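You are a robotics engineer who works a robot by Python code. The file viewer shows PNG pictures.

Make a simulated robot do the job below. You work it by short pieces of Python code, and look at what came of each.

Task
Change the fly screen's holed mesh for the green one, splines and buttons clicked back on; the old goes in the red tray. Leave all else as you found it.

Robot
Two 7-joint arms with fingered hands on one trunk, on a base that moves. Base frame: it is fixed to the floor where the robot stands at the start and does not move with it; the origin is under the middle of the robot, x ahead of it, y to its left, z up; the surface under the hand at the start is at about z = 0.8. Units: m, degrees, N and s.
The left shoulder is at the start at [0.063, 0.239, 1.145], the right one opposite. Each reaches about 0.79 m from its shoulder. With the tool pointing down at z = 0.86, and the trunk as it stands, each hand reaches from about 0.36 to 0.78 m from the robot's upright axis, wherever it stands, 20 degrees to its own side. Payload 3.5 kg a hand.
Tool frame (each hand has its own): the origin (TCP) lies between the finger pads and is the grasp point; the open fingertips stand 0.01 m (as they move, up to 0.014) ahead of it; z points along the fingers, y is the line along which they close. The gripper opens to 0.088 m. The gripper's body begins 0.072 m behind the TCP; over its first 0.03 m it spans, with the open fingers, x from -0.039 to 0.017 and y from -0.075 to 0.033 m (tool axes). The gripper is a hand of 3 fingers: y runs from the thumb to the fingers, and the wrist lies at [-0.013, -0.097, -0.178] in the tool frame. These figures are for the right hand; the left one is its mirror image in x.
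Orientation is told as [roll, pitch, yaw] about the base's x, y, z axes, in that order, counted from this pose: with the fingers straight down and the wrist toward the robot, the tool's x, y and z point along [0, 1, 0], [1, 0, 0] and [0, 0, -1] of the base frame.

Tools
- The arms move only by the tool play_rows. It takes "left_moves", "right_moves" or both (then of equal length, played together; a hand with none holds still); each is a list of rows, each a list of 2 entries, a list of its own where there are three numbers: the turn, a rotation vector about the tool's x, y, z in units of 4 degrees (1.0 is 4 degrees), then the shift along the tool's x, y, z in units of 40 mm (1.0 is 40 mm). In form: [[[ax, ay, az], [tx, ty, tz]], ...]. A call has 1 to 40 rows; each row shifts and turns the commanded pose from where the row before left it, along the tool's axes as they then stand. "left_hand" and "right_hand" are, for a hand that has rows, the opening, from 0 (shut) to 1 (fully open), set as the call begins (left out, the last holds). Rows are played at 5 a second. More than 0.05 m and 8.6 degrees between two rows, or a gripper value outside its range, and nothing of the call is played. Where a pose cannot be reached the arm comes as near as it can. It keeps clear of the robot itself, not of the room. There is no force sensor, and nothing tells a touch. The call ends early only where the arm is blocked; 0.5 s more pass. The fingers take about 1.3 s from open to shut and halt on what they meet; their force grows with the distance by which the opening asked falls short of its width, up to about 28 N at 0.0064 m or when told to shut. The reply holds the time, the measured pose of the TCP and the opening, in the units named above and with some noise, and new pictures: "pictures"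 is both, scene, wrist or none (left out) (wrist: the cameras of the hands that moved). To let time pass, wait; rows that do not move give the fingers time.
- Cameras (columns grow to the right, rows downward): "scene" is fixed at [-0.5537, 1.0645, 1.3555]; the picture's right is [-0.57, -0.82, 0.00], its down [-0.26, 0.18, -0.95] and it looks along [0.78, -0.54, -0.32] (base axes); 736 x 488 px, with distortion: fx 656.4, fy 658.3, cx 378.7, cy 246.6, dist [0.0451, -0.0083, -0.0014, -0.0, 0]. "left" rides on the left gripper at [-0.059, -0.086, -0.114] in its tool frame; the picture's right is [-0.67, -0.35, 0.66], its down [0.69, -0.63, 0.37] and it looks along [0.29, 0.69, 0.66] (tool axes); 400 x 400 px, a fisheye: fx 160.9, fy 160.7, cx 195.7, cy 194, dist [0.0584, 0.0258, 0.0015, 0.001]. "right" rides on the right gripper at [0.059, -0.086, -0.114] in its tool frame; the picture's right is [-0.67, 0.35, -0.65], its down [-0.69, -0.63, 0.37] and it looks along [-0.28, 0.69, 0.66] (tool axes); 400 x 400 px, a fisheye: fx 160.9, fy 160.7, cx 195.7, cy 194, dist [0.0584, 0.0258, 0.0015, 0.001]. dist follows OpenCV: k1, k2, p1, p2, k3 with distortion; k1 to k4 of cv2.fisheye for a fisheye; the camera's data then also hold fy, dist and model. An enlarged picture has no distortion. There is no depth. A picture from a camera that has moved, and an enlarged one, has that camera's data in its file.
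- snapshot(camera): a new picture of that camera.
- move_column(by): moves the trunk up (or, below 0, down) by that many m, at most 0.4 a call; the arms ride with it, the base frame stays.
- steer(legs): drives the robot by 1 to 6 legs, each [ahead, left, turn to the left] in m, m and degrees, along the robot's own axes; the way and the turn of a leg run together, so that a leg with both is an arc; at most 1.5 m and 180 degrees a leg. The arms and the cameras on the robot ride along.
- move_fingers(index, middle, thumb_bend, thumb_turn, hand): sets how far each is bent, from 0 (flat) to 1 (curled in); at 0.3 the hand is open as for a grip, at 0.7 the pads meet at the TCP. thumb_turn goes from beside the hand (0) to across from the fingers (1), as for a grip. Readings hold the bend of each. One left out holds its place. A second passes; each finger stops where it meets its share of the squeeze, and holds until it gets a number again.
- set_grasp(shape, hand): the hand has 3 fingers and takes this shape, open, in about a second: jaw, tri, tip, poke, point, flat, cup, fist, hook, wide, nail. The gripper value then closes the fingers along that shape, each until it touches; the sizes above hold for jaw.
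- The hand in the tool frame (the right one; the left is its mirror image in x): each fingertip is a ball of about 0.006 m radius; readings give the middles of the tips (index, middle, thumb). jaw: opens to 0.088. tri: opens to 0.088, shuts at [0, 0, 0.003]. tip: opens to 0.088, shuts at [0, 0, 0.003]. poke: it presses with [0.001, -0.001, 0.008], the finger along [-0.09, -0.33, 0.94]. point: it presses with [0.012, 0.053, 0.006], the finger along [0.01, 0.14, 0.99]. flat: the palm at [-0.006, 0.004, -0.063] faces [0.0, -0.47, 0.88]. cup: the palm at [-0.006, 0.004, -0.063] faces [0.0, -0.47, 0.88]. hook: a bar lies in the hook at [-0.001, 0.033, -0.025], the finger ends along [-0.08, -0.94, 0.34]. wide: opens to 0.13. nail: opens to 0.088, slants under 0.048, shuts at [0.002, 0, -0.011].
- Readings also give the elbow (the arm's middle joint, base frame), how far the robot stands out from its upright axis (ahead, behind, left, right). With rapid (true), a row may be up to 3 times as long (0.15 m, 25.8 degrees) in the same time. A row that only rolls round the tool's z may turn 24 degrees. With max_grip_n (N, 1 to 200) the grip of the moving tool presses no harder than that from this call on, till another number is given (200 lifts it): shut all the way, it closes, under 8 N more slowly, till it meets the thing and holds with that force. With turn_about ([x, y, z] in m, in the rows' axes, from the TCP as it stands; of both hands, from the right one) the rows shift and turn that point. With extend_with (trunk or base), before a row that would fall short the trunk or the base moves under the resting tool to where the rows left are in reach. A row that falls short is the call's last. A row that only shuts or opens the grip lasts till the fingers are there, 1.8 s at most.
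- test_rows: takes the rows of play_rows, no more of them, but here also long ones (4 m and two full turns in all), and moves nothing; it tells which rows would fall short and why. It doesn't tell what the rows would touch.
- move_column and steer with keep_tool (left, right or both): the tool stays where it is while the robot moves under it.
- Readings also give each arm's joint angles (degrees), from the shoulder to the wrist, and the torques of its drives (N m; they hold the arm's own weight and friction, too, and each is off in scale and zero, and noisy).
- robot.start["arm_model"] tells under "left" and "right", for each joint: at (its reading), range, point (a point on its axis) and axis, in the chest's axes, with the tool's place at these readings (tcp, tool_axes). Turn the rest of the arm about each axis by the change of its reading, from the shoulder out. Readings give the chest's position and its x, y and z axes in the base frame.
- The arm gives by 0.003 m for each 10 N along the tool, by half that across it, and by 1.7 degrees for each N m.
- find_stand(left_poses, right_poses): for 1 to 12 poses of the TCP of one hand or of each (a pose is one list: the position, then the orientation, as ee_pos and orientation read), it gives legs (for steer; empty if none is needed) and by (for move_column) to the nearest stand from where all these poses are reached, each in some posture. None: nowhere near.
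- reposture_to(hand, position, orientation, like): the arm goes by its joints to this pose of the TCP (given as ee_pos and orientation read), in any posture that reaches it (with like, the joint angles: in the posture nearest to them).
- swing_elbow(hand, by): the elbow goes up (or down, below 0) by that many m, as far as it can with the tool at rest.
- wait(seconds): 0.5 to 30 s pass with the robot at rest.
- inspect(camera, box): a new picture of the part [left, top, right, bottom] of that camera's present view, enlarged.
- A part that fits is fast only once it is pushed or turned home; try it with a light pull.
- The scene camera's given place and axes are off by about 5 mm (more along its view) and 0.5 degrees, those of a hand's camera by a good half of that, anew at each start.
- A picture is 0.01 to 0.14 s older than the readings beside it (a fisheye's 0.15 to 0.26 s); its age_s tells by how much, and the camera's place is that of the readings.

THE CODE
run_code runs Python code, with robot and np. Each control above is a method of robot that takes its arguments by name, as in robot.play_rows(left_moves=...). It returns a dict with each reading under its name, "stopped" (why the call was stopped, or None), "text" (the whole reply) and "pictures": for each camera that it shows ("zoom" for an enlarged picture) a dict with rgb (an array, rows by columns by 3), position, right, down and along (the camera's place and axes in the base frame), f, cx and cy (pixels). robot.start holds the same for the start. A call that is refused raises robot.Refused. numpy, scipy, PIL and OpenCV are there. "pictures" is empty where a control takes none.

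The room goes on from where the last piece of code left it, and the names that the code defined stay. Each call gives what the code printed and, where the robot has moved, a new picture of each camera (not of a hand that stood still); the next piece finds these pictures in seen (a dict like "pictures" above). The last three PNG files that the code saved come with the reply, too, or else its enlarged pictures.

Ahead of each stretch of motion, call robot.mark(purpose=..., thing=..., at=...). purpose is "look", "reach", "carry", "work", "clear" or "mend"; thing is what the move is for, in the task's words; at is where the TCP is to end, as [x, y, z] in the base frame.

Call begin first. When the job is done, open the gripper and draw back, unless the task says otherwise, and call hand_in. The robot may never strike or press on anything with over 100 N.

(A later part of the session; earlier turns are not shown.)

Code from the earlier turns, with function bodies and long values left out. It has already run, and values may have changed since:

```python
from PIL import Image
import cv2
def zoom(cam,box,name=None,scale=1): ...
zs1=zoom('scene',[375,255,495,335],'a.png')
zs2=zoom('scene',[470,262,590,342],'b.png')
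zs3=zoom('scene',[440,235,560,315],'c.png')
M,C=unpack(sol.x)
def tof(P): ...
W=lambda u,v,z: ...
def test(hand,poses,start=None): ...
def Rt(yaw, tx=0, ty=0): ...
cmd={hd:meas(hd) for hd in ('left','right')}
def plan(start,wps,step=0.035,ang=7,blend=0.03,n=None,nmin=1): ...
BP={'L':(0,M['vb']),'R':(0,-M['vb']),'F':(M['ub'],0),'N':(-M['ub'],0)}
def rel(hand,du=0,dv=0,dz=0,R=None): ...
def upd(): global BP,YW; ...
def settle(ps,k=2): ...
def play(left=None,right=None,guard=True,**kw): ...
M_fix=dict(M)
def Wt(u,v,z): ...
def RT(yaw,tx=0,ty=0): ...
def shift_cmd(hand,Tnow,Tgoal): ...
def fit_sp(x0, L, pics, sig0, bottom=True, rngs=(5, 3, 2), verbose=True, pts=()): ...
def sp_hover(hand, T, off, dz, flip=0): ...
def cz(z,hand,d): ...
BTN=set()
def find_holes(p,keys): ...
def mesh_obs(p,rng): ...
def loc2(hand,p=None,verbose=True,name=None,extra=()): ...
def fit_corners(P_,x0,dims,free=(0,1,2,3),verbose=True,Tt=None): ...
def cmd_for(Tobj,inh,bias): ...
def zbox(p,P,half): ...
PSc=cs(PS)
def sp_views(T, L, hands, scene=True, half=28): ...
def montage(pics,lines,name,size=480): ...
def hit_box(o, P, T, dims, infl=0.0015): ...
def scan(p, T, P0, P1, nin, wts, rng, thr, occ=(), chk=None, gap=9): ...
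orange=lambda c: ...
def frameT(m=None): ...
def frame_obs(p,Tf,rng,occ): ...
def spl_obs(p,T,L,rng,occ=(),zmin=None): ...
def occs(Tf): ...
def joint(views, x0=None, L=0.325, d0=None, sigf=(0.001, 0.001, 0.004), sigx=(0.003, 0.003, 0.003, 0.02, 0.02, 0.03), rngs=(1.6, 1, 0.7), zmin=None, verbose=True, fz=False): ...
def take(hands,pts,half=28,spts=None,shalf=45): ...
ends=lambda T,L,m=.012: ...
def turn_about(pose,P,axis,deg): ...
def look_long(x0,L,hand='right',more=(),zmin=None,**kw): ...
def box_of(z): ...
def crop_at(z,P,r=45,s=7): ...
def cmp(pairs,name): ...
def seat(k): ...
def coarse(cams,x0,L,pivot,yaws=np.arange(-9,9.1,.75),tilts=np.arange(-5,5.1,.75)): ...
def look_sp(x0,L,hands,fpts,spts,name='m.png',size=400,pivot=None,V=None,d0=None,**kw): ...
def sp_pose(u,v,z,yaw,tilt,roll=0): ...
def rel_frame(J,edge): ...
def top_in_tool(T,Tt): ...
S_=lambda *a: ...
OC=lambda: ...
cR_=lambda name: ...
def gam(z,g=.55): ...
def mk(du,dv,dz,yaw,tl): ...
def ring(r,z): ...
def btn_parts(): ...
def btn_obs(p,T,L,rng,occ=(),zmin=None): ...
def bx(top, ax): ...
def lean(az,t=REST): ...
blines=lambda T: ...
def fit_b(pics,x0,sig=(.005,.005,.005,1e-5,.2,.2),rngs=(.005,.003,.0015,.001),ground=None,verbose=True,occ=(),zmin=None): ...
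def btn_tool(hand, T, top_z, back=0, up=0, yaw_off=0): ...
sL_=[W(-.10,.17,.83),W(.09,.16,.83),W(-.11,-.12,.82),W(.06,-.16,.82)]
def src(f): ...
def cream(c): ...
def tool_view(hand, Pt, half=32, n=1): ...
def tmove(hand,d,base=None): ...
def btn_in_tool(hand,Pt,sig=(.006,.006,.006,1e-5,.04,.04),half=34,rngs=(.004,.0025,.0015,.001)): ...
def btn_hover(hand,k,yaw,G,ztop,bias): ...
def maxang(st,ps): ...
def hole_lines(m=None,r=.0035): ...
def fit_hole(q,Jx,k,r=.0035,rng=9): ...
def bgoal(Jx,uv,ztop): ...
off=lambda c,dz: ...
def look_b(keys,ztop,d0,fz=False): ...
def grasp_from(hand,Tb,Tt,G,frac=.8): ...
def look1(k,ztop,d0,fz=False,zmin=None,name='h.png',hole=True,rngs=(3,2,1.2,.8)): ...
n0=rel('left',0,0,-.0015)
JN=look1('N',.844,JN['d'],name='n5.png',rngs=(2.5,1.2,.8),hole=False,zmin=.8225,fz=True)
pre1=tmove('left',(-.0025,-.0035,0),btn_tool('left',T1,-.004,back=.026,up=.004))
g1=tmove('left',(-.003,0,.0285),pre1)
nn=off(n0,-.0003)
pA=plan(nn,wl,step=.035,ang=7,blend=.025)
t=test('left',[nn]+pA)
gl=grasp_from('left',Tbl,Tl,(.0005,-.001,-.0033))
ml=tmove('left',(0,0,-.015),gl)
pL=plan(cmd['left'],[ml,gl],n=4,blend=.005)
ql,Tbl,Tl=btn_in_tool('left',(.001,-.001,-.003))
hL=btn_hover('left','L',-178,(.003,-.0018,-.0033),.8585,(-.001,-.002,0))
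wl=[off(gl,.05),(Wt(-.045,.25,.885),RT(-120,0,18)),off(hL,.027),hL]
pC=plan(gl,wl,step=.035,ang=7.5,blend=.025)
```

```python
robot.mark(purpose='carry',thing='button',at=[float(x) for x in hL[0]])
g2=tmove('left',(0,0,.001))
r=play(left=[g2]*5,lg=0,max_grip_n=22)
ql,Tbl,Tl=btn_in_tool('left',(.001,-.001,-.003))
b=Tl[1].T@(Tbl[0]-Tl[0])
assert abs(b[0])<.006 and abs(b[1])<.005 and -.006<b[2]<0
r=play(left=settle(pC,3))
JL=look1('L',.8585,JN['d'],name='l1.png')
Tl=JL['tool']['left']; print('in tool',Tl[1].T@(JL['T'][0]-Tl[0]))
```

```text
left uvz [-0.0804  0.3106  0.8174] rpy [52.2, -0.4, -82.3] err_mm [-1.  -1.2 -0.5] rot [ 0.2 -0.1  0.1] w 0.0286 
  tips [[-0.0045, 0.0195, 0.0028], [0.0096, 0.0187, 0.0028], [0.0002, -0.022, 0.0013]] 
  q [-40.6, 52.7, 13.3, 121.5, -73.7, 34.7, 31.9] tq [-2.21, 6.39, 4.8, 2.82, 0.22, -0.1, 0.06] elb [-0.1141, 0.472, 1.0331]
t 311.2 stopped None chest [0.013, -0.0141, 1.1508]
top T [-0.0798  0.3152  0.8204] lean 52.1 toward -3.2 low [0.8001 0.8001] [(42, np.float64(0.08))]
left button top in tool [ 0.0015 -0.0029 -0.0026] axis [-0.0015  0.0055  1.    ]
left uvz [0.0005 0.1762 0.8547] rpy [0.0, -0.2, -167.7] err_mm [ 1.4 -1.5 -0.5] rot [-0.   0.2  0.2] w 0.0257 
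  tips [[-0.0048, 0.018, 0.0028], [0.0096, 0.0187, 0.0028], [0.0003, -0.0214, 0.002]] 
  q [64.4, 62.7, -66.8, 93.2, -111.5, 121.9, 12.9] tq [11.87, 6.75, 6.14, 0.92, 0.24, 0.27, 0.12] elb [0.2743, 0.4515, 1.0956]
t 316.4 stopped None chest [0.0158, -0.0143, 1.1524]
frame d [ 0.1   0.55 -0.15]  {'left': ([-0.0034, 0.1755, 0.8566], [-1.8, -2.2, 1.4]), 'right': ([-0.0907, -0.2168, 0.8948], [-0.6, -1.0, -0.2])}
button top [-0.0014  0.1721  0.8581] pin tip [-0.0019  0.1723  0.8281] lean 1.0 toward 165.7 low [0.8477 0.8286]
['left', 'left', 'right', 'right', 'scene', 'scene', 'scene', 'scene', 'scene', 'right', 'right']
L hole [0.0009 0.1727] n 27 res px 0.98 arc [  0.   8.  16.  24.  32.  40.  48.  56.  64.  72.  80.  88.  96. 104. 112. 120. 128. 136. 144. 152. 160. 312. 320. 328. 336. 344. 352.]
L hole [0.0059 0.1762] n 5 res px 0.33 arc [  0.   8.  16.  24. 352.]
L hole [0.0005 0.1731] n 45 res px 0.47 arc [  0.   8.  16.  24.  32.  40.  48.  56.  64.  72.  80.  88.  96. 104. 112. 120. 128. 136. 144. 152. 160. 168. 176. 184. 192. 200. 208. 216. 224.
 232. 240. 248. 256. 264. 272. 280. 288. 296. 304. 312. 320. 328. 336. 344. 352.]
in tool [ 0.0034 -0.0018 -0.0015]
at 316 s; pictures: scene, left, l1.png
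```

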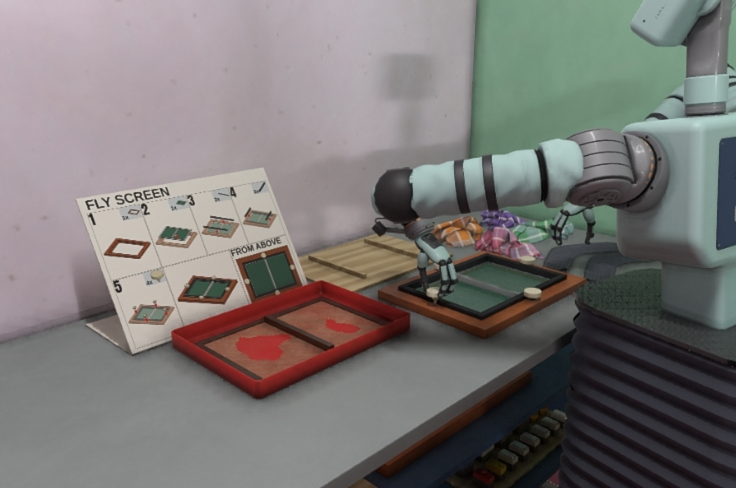

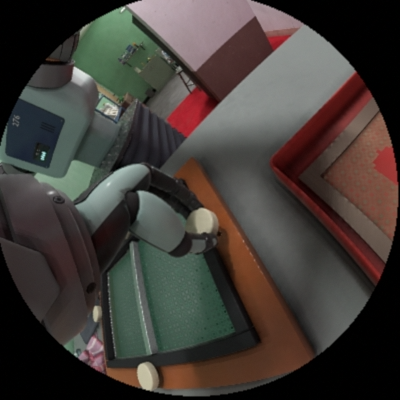

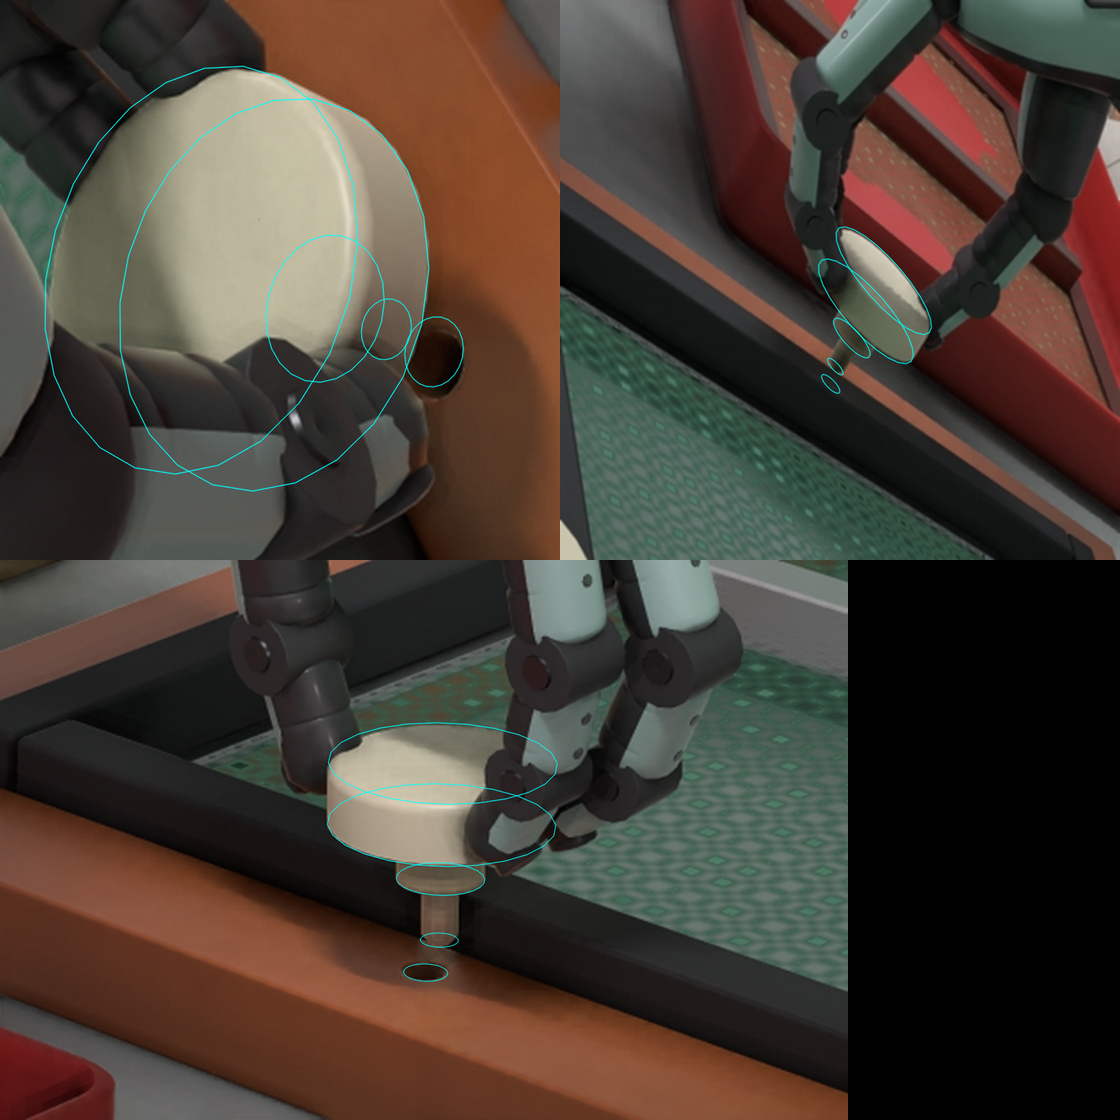

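```python
hLo=(JL['holes'][0]+JL['holes'][2])/2; print(hLo)
c=shift_cmd('left',JL['T'],bgoal(JL,hLo,.8544))
M.update(JL['m']); upd()
r=play(left=settle([c],3))
JL=look1('L',.8544,JL['d'],name='l2.png',rngs=(2,1.2,.8))
Tl=JL['tool']['left']; print('in tool',Tl[1].T@(JL['T'][0]-Tl[0]))
```

```text
[0.0007 0.1729]
left uvz [0.     0.1772 0.8531] rpy [-0.1, 0.9, -167.7] err_mm [-0.7 -1.1  1.6] rot [0.4 0.1 0.2] w 0.0257 
  tips [[-0.0048, 0.018, 0.0028], [0.0096, 0.0187, 0.0028], [0.0003, -0.0214, 0.002]] 
  q [63.9, 62.9, -66.6, 93.7, -112.1, 120.8, 13.6] tq [11.68, 6.57, 6.16, 0.78, 0.2, 0.33, 0.08] elb [0.274, 0.4536, 1.0969]
t 317.4 stopped None chest [0.0157, -0.0143, 1.1524]
frame d [-0.01  0.01 -0.01]  {'left': ([-0.0019, 0.1766, 0.8534], [-2.4, -1.9, 1.9]), 'right': ([-0.0903, -0.216, 0.8946], [-0.4, -0.1, -0.4])}
button top [0.     0.1732 0.8548] pin tip [0.0002 0.1734 0.8248] lean 0.5 toward 54.2 low [0.8445 0.8253]
['left', 'left', 'right', 'right', 'scene', 'scene', 'scene', 'scene', 'scene', 'right', 'right']
L hole [0.0003 0.1732] n 10 res px 0.19 arc [ 0.  8. 16. 24. 32. 40. 48. 56. 64. 72.]
L hole not seen 1
L hole [0.0005 0.173 ] n 35 res px 0.66 arc [  0.   8.  16.  24.  32.  40.  48.  56.  64.  72.  80.  88.  96. 104. 112. 120. 128. 136. 144. 152. 160. 168. 176. 184. 192. 200. 208. 216. 232.
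 240. 248. 256. 264. 272. 352.]
in tool [ 0.0035 -0.0018 -0.0014]
at 317 s; pictures: scene, left, l2.png
```

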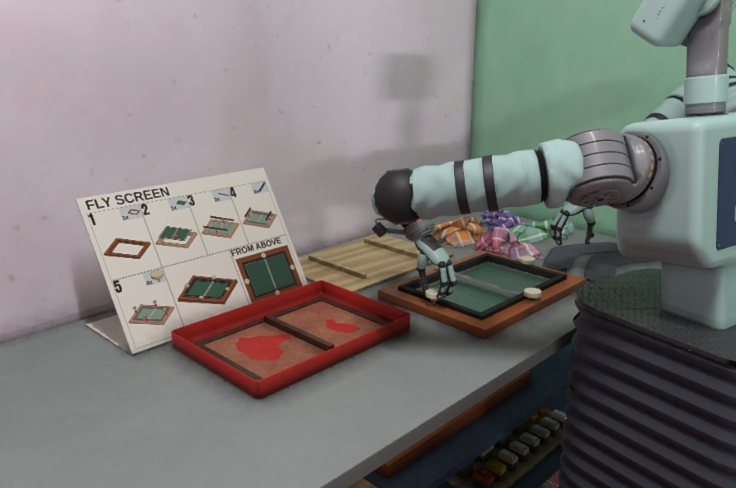

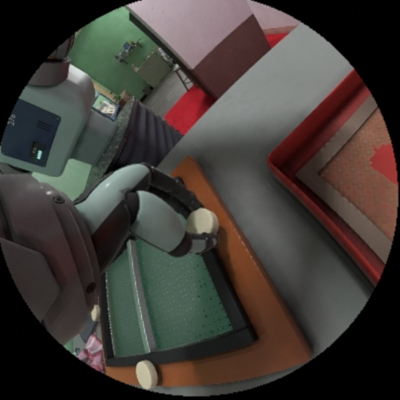

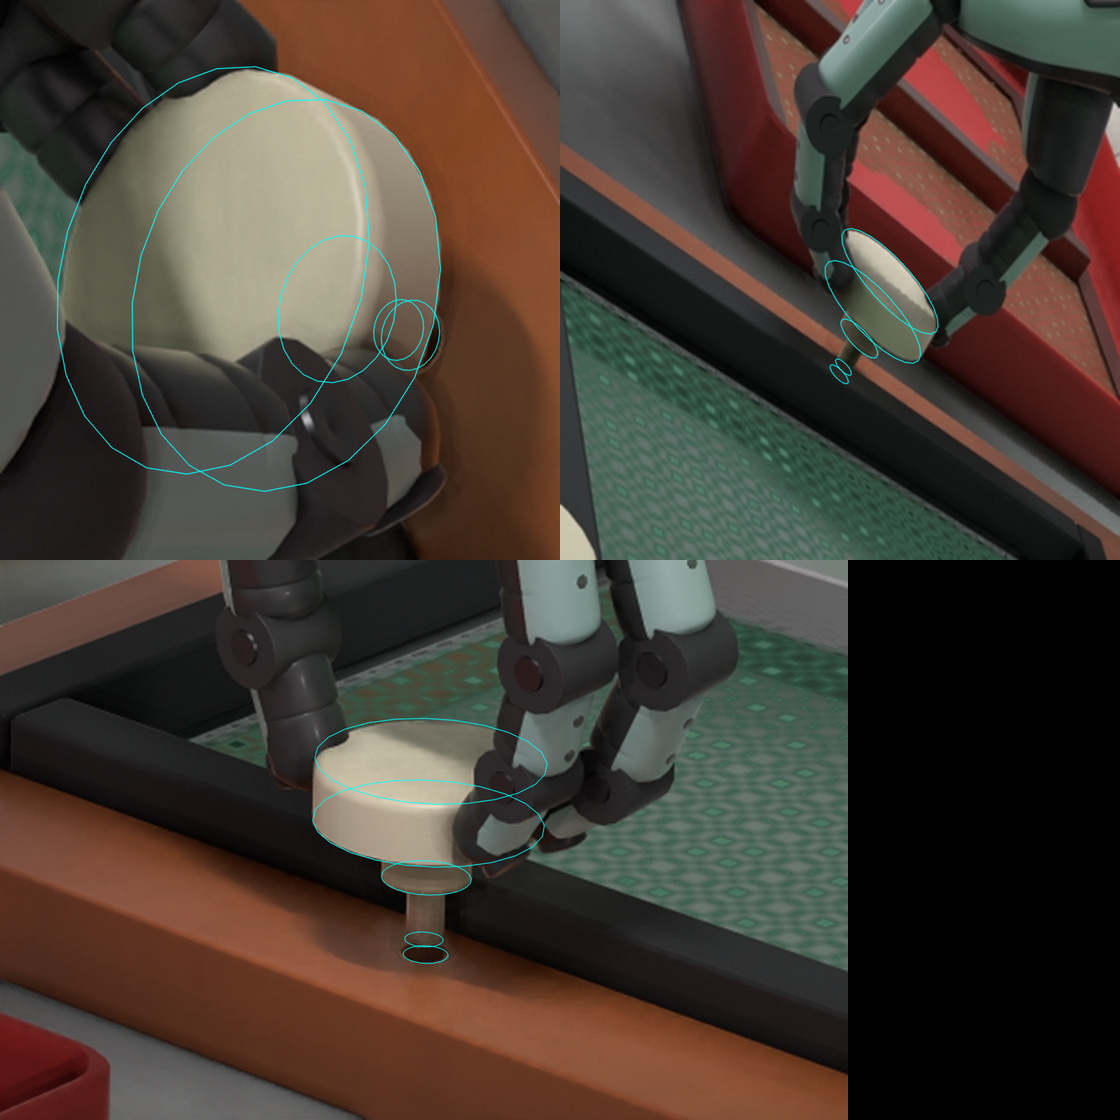

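```python
pL=[rel('left',0,-.0002,-z) for z in (.0015,.004,.0072,.0102)]
r=play(left=settle(pL,1))
JL=look1('L',.8437,JL['d'],name='l3.png',rngs=(2.5,1.2,.8),hole=False,zmin=.8225)
```

```text
left uvz [0.0009 0.1752 0.8412] rpy [-0.1, 0.9, -167.7] err_mm [ 0.5 -2.7 -0.1] rot [0.4 0.1 0.2] w 0.0257 
  tips [[-0.0048, 0.018, 0.0028], [0.0096, 0.0187, 0.0028], [0.0003, -0.0214, 0.002]] 
  q [63.1, 61.9, -66.9, 92.6, -112.5, 119.7, 13.7] tq [11.64, 6.0, 6.12, 1.08, 0.28, 0.28, 0.05] elb [0.2765, 0.4502, 1.0911]
t 318.8 stopped None chest [0.0157, -0.0142, 1.1525]
frame d [-0.03  0.04 -0.  ]  {'left': ([-0.0021, 0.1758, 0.8424], [-2.6, -2.5, 1.1]), 'right': ([-0.0911, -0.2166, 0.8949], [-1.0, -0.9, -0.1])}
button top [0.0001 0.1724 0.8441] pin tip [0.0002 0.1733 0.8141] lean 1.6 toward 83.8 low [0.8335 0.8146]
['left', 'left', 'right', 'right', 'scene', 'scene', 'scene', 'scene', 'scene', 'right', 'right']
at 319 s; pictures: scene, left, l3.png
```

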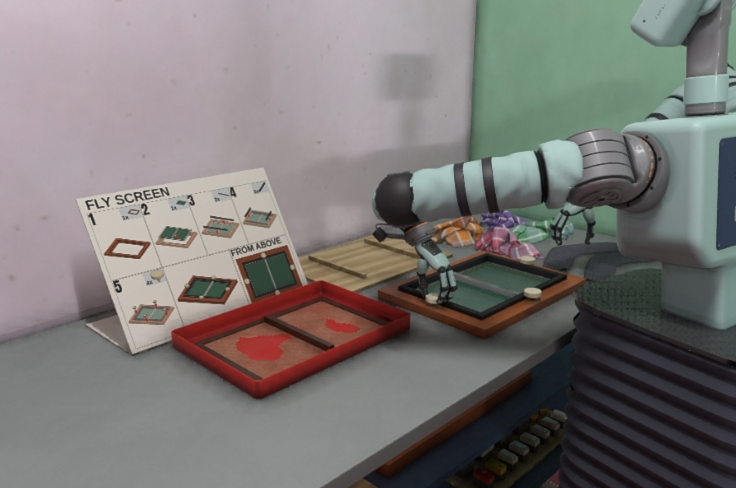

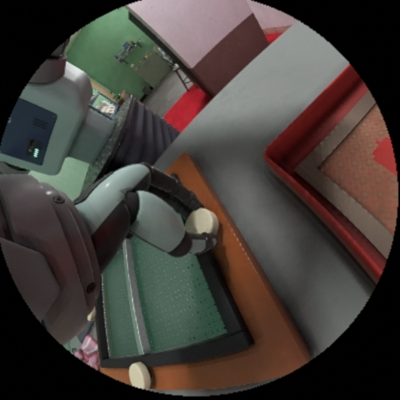

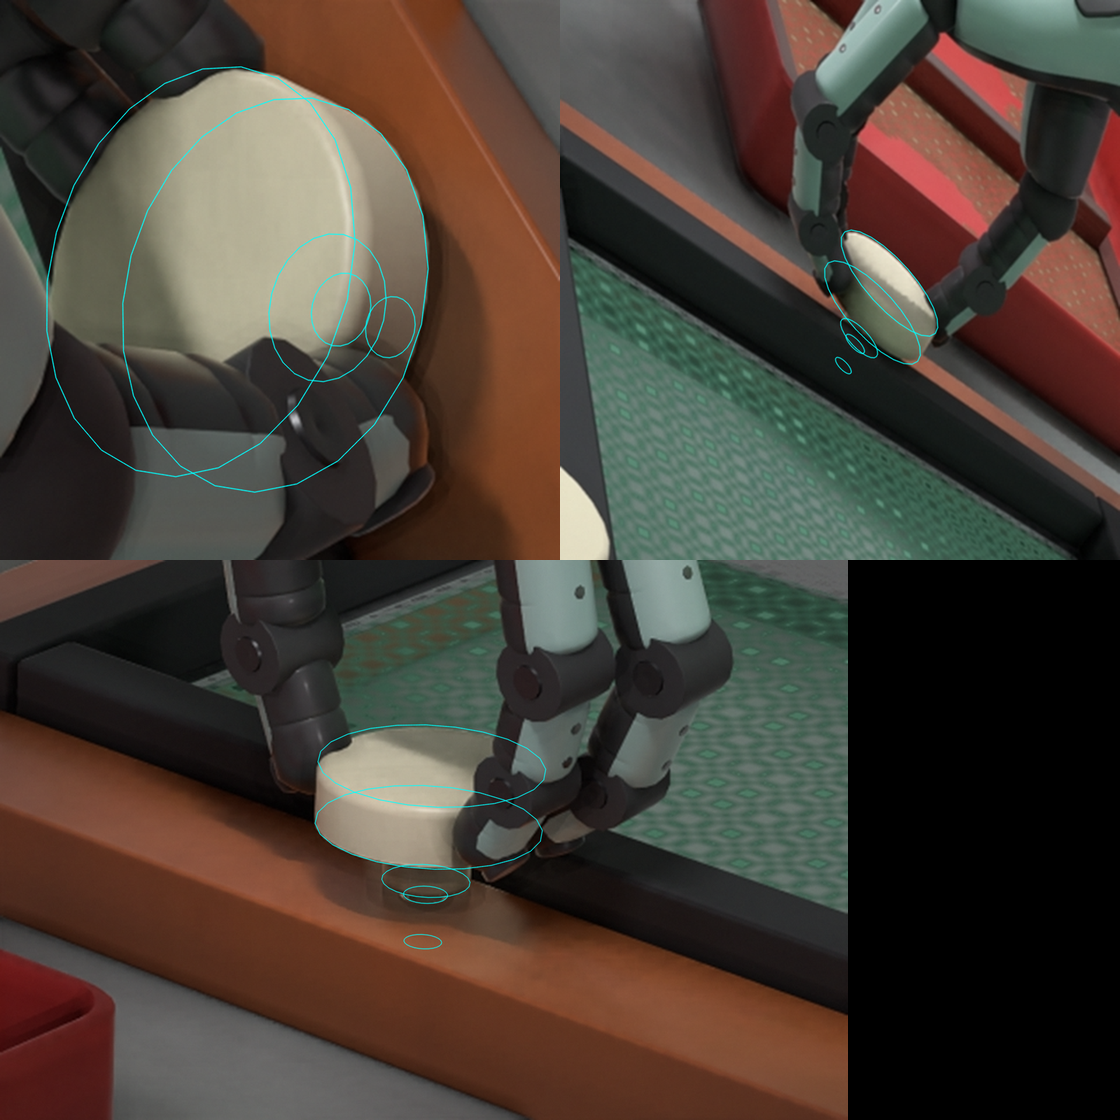

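```python
n0=rel('left',0,.0008,-.0017)
robot.mark(purpose='work',thing='button',at=[float(x) for x in off(n0,-.008)[0]])
r=play(left=settle([off(n0,-z) for z in (.001,.0045,.008)],2))
JL=look1('L',.8423,JL['d'],name='l4.png',rngs=(2.5,1.2,.8),hole=False,zmin=.8225)
Zp=zoom('scene',zbox(PSc,W(*BP['L'],.826),24))
```

```text
left uvz [0.0001 0.1768 0.8379] rpy [-0.1, 1.0, -167.6] err_mm [-0.5 -2.   6.3] rot [0.4 0.  0.3] w 0.0256 
  tips [[-0.0055, 0.0163, 0.0023], [0.0092, 0.0186, 0.0022], [0.0015, -0.0216, 0.0011]] 
  q [62.8, 61.6, -67.2, 91.9, -112.5, 119.2, 13.3] tq [6.94, 4.39, 2.95, 0.41, -0.62, -1.25, -0.15] elb [0.2745, 0.4476, 1.0885]
t 319.9 stopped None chest [0.0131, -0.0147, 1.1521]
frame d [-0.05  0.11  0.01]  {'left': ([-0.002, 0.1767, 0.8393], [-2.6, -2.3, 7.7]), 'right': ([-0.0916, -0.216, 0.8948], [-1.6, -0.4, -0.2])}
button top [0.0003 0.1728 0.8422] pin tip [0.0003 0.1733 0.8122] lean 0.9 toward 84.1 low [0.8318 0.8127]
['left', 'left', 'right', 'right', 'scene', 'scene', 'scene', 'scene', 'scene', 'right', 'right']
at 320 s; pictures: scene, left, l4.png
```

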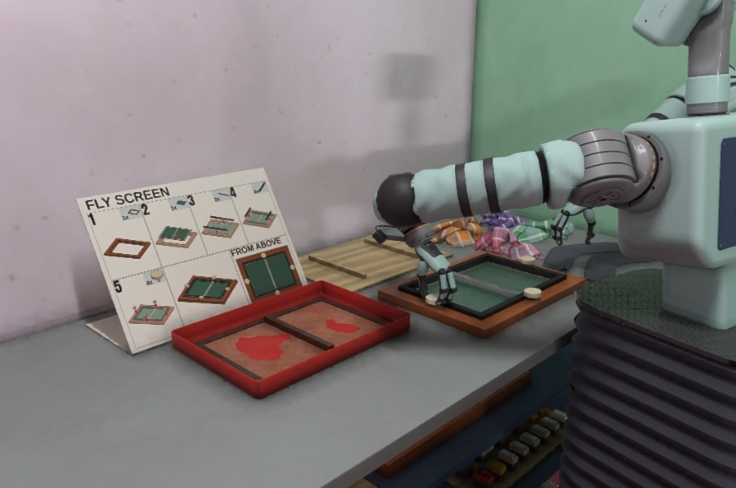

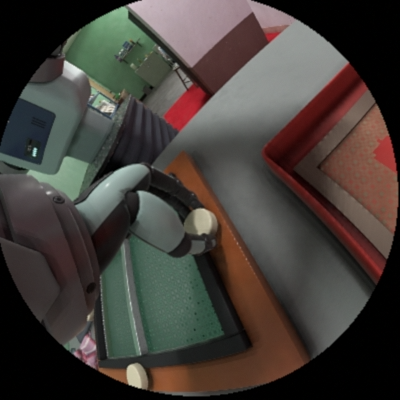

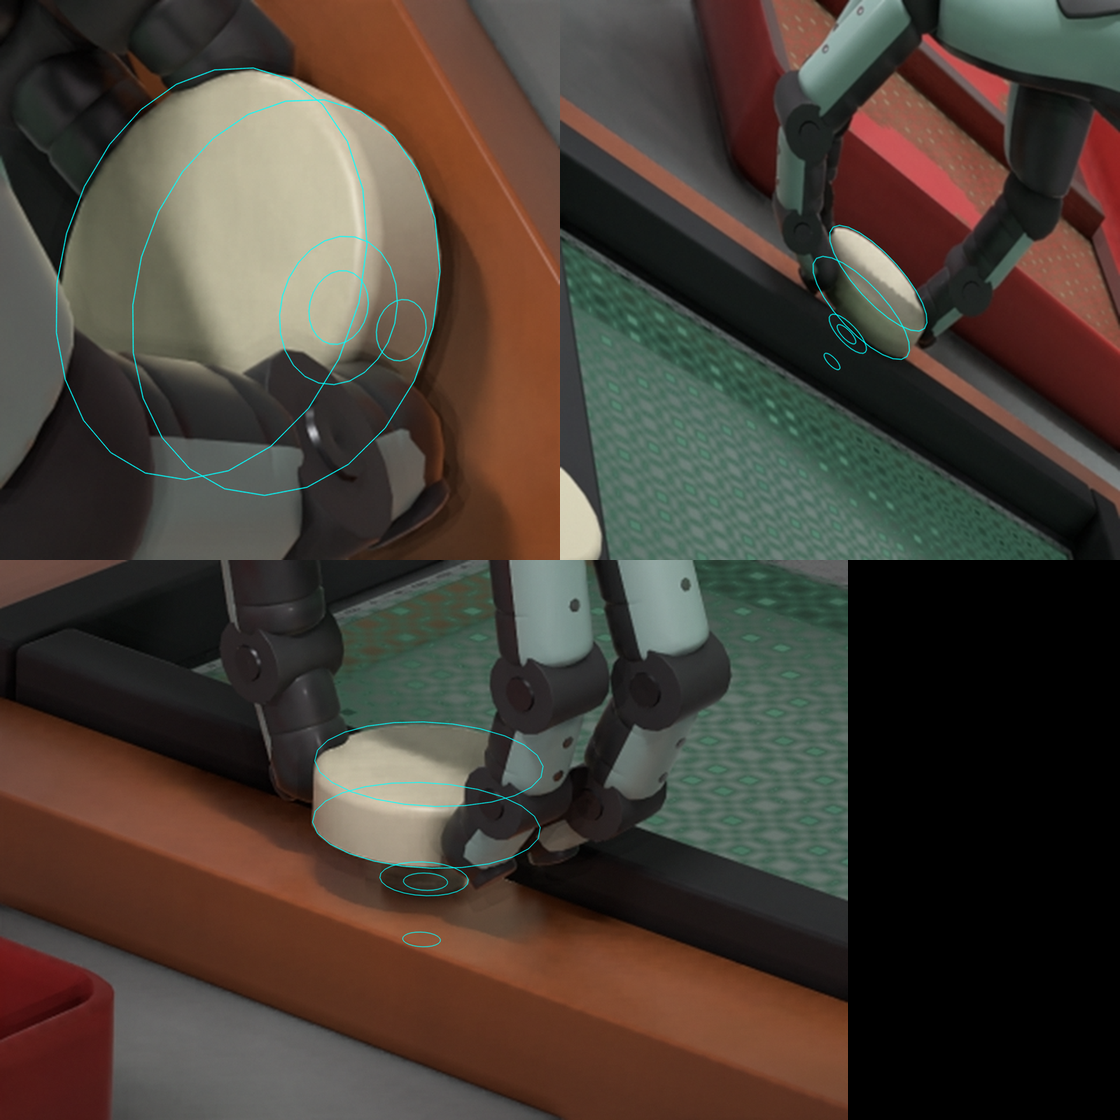

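```python
robot.mark(purpose='work',thing='button',at=[float(x) for x in off(n0,.0036)[0]])
r=play(left=settle([off(n0,z) for z in (-.004,0,.002,.0036)],2))
JL=look1('L',.844,JL['d'],name='l5.png',rngs=(2.5,1.2,.8),hole=False,zmin=.8225,fz=True)
Zq=zoom('scene',zbox(PSc,W(*BP['L'],.826),24))
Image.fromarray(np.hstack([gam(Zp),gam(Zq)])).save('l6.png')
```

```text
left uvz [0.0003 0.1771 0.8417] rpy [-0.1, 1.0, -167.7] err_mm [-0.3 -1.7 -1.5] rot [0.4 0.  0.2] w 0.0236 
  tips [[-0.006, 0.0164, 0.0031], [0.0096, 0.0193, 0.0027], [-0.0005, -0.0214, 0.0022]] 
  q [63.2, 62.2, -67.0, 93.0, -112.3, 119.6, 13.7] tq [12.69, 7.51, 7.04, 0.75, 0.39, 0.75, 0.15] elb [0.2758, 0.4508, 1.0939]
t 321.4 stopped None chest [0.0164, -0.0148, 1.151]
frame d [-0.2   0.35 -0.02] ('lift', array([ 1.16,  0.29, -0.01])) {'left': ([-0.0012, 0.1769, 0.8438], [-1.9, -1.8, 0.7]), 'right': ([-0.0905, -0.2172, 0.8947], [-0.6, -1.0, -0.3])}
button top [0.0004 0.1727 0.8444] pin tip [0.0001 0.1733 0.8144] lean 1.3 toward 115.7 low [0.8339 0.8148]
    L top in the (lifted) frame [0.0004 0.1728 0.8423]
['left', 'left', 'right', 'right', 'scene', 'scene', 'scene', 'scene', 'scene', 'right', 'right']
at 321 s; pictures: scene, left, l5.png, l6.png
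```

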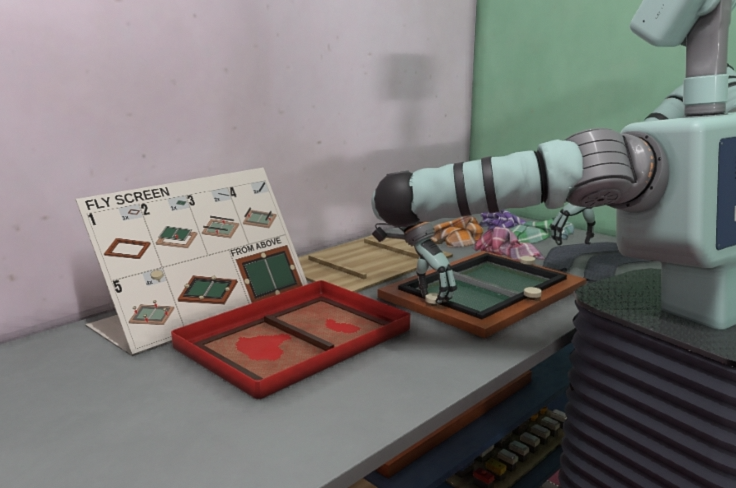

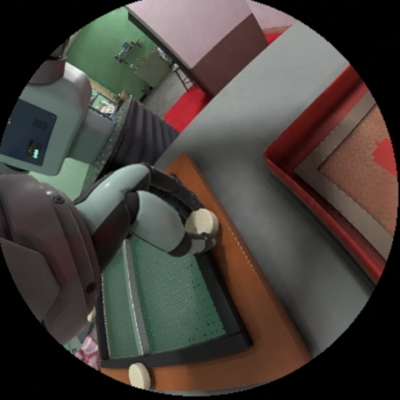

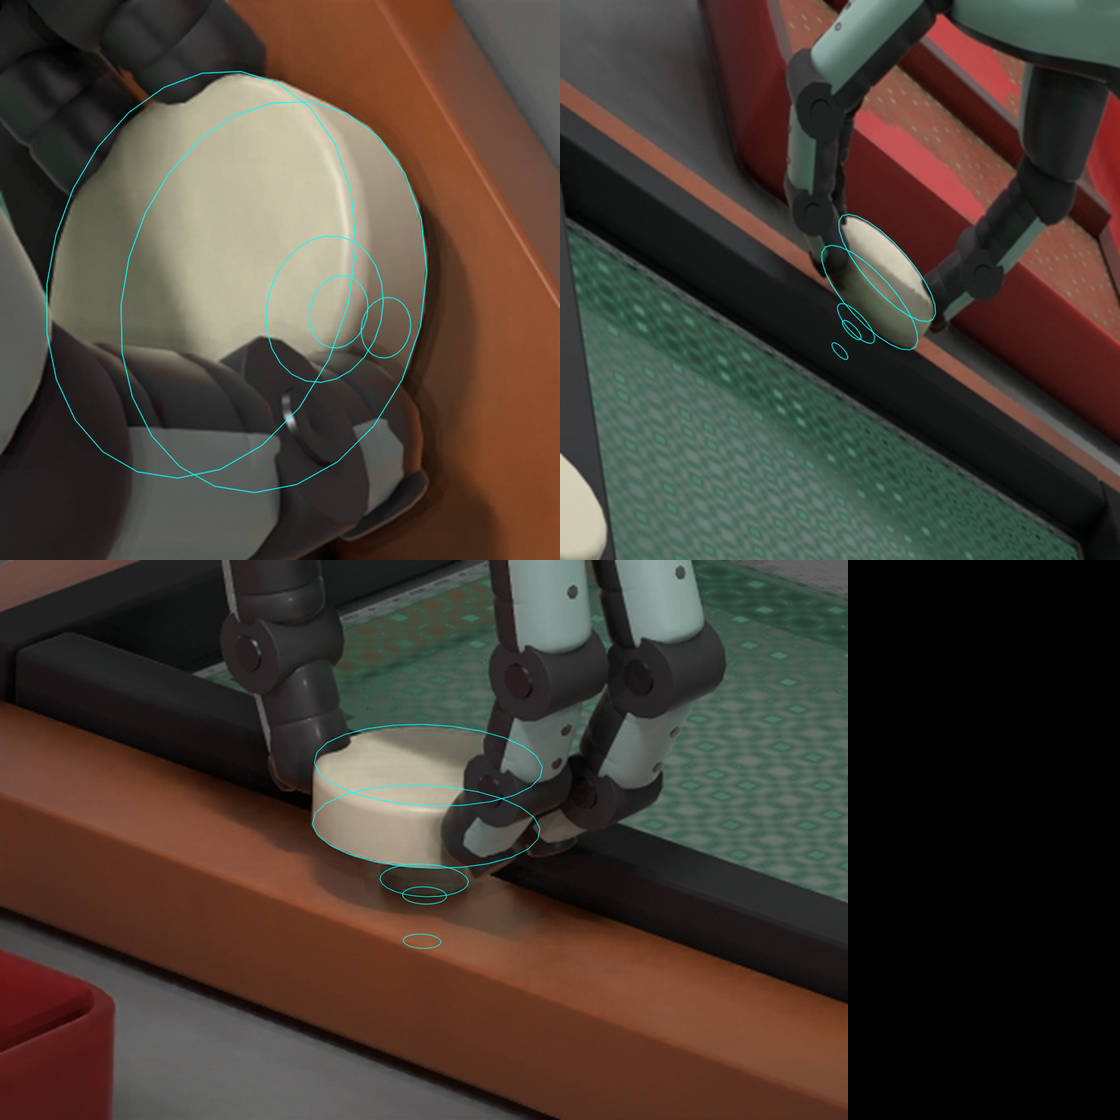

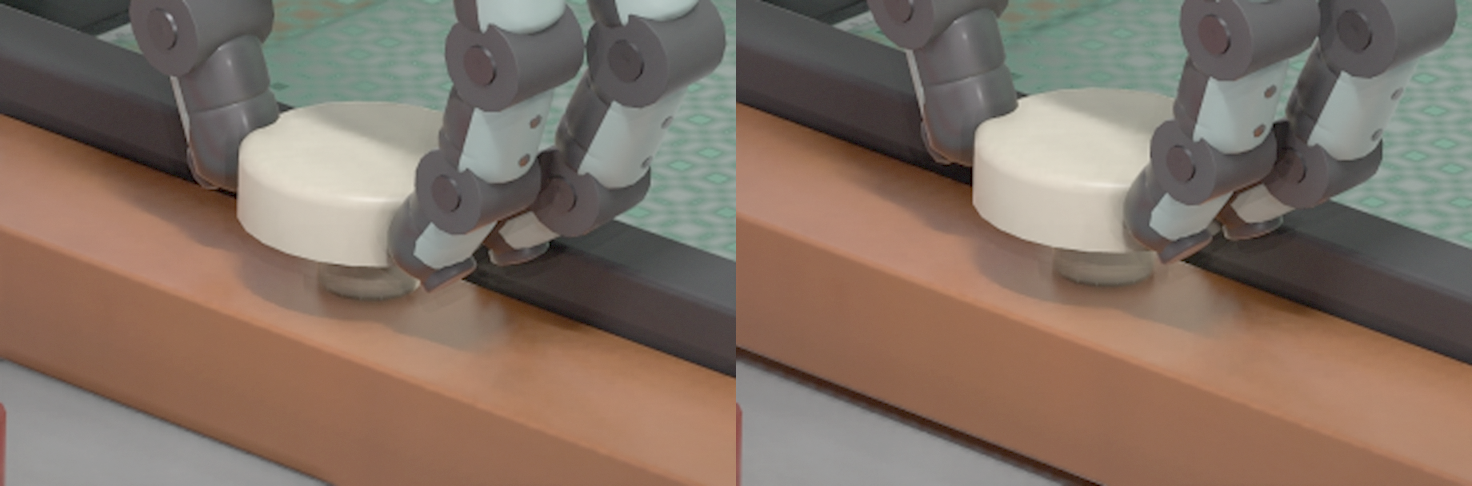

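```python
BTN.add('L')
nn=off(n0,-.0003)
endL=(W(-.045,.235,.965),Rt(-140)); endR=(W(-.10,-.235,.965),Rt(45))
pL=plan(nn,[off(nn,.05),endL],step=.025,ang=6,blend=.03); pR=plan(cmd['right'],[endR],n=len(pL))
tl=test('left',[nn]+pL); tr=test('right',pR); print(tl,tr); assert tl.startswith('every') and tr.startswith('every')
robot.mark(purpose='clear',thing='fly screen',at=[float(x) for x in endL[0]])
r=play(left=[nn],quiet=True)
r=play(left=[nn]*2,lg=.6,quiet=True)
r=play(left=settle(pL,1),right=settle(pR,1),lg=1,rg=1)
Za=zoom('scene',[370,235,595,345]); Zb=zoom('scene',[165,270,420,405])
Image.fromarray(np.vstack([cv2.resize(gam(Za,.75),(1104,int(1104*Za['rgb'].shape[0]/Za['rgb'].shape[1]))),cv2.resize(gam(Zb,.75),(1104,int(1104*Zb['rgb'].shape[0]/Zb['rgb'].shape[1])))])).save('f1.png')
Image.fromarray(robot.start['pictures']['scene']['rgb']).save('f0.png')
```

```text
every row is in reach
left fingertips at the last pose, as now bent (base frame): [[0.333, 0.299, 0.963], [0.343, 0.288, 0.963], [0.362, 0.325, 0.964]] every row is in reach
right fingertips at the last pose, as now bent (base frame): [[0.389, -0.135, 0.96], [0.401, -0.143, 0.96], [0.356, -0.192, 0.961]]
left uvz [-0.0441  0.2328  0.9643] rpy [-0.1, 0.1, -129.9] err_mm [ 1.3 -2.  -0.7] rot [0.1 0.  0.1] w 0.0833 
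  tips [[-0.0047, 0.0498, 0.0021], [0.0106, 0.0502, 0.0035], [0.0002, -0.0498, 0.0008]] 
  q [45.6, 87.8, -38.7, 110.6, -88.0, 109.7, 48.0] tq [8.5, 8.62, 6.24, 0.02, 0.3, 0.32, 0.02] elb [0.1668, 0.5243, 1.1555]
right uvz [-0.0998 -0.2338  0.9636] rpy [0.1, 0.0, 55.1] err_mm [ 0.   1.3 -1.4] rot [0.1 0.1 0.1] w 0.0819 
  tips [[0.0052, 0.0501, 0.0016], [-0.0084, 0.0497, 0.0026], [0.0002, -0.0497, 0.0012]] 
  q [126.8, 80.0, -129.7, 139.4, -120.4, 26.1, -147.1] tq [9.22, -0.86, 4.77, -0.81, 0.09, -0.2, 0.09] elb [0.2299, -0.453, 1.3055]
t 326.1 stopped None chest [0.0134, -0.0139, 1.1529]
at 327 s; pictures: scene, right, left, f1.png, f0.png
```

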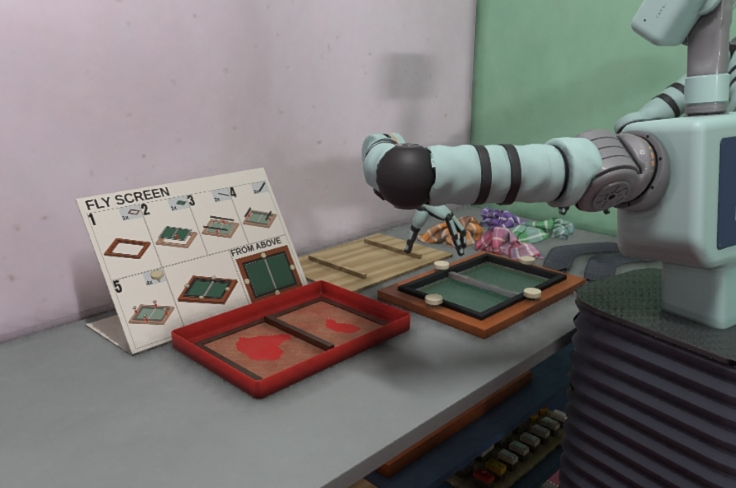

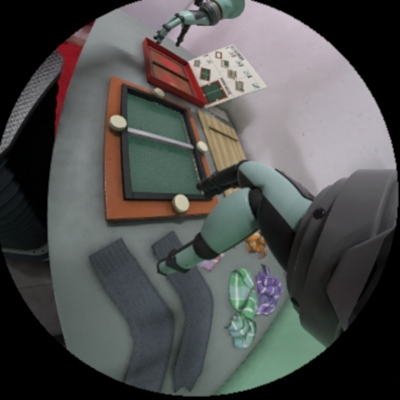

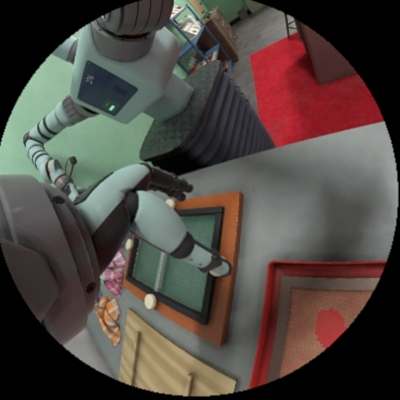

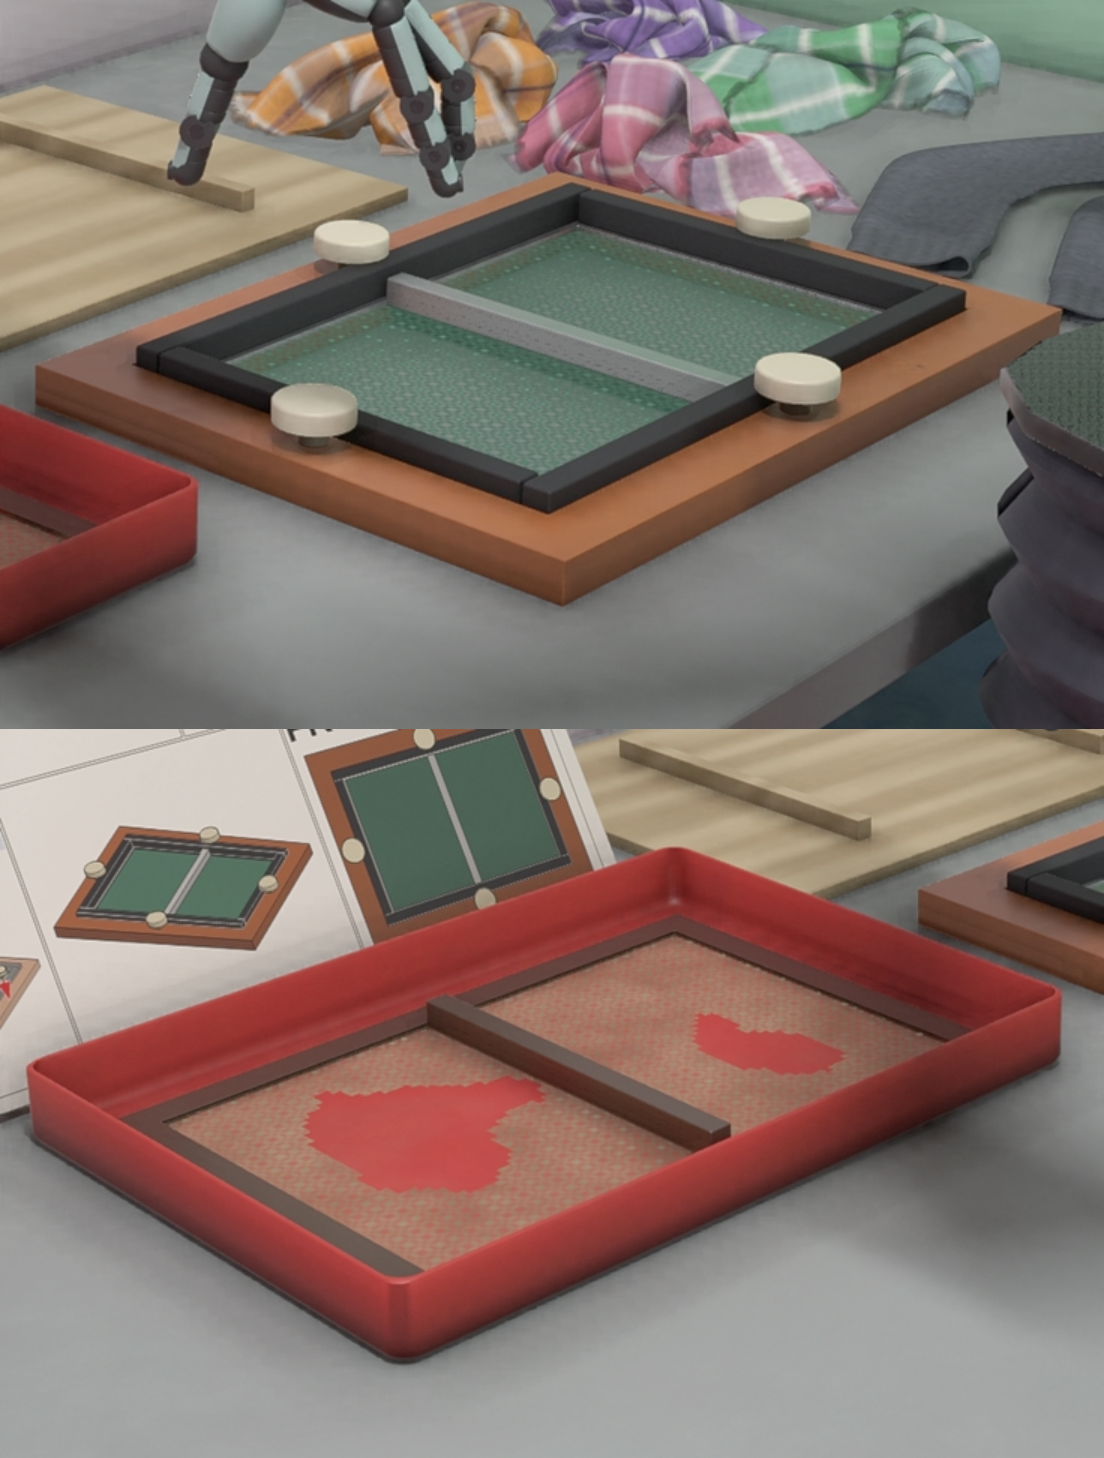

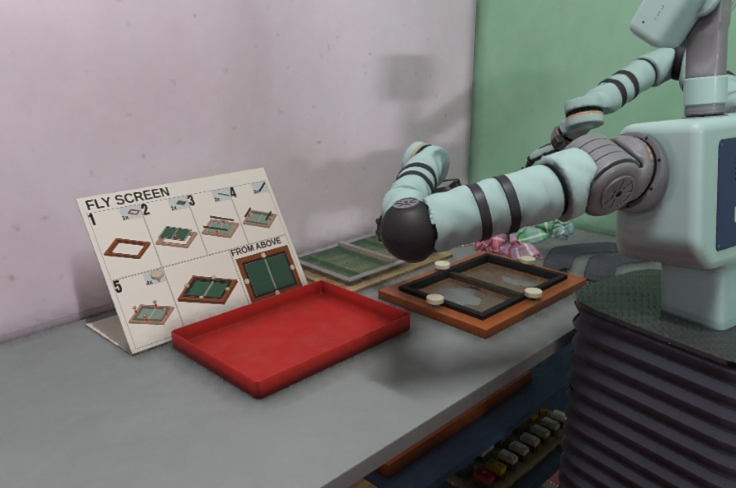

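```python
cmp([(zs1,[375,255,495,335],(0,.173,.835)),(zs2,[470,262,590,342],(-.1236,0,.835)),(zs3,[440,235,560,315],(0,-.173,.835))],'g1.png')
cmp([(zs1,[375,255,495,335],(-.097,.155,.826)),(zs2,[470,262,590,342],(-.1,-.155,.826)),(zs3,[440,235,560,315],(.1,-.15,.826))],'g2.png')
Ps=[W(*BP[k],.835) for k in 'FRNL']
V=take(['right'],Ps,half=20,spts=Ps+sL_,shalf=30)
BTN_=set(BTN)
for k in 'FRNL':
    print(k); jointb(V,bx(W(*BP[k],.8423),(0,0,-1)),d0=JL['d'],rngs=(2.5,1.2,.8),sigx=(.002,.002,.004,1e-5,.03,.03),zmin=.8225)
print(M['x0']-M_fix['x0'],M['y0']-M_fix['y0'],np.degrees(M['yaw']-M_fix['yaw']))
```

```text
F
frame d [-0.33  1.   -0.01]  {'right': ([-0.101, -0.2343, 0.9639], [-1.5, 1.5, -1.1])}
button top [ 0.1243 -0.0003  0.8423] pin tip [0.1235 0.0001 0.8123] lean 1.7 toward 153.0 low [0.8317 0.8127]
R
frame d [-0.33  1.01 -0.  ]  {'right': ([-0.1008, -0.2343, 0.9645], [-1.2, 1.5, -0.5])}
button top [ 0.0002 -0.1742  0.8424] pin tip [-0.0003 -0.1737  0.8125] lean 1.4 toward 136.2 low [0.8319 0.8129]
N
frame d [-0.28  1.06 -0.02]  {'right': ([-0.1009, -0.2343, 0.9644], [-1.4, 1.7, -0.6])}
button top [-0.1238 -0.0006  0.8424] pin tip [-0.1243 -0.0002  0.8124] lean 1.4 toward 142.1 low [0.8319 0.8128]
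L
frame d [-0.31  1.01 -0.03]  {'right': ([-0.1011, -0.2343, 0.9637], [-1.7, 1.6, -1.3])}
button top [0.0003 0.1729 0.8424] pin tip [-0.0004  0.1733  0.8124] lean 1.4 toward 151.0 low [0.8318 0.8128]
0.0005009067833871561 0.0018355674103886638 -0.22349961078028027
at 339 s; pictures: g1.png, g2.png
```

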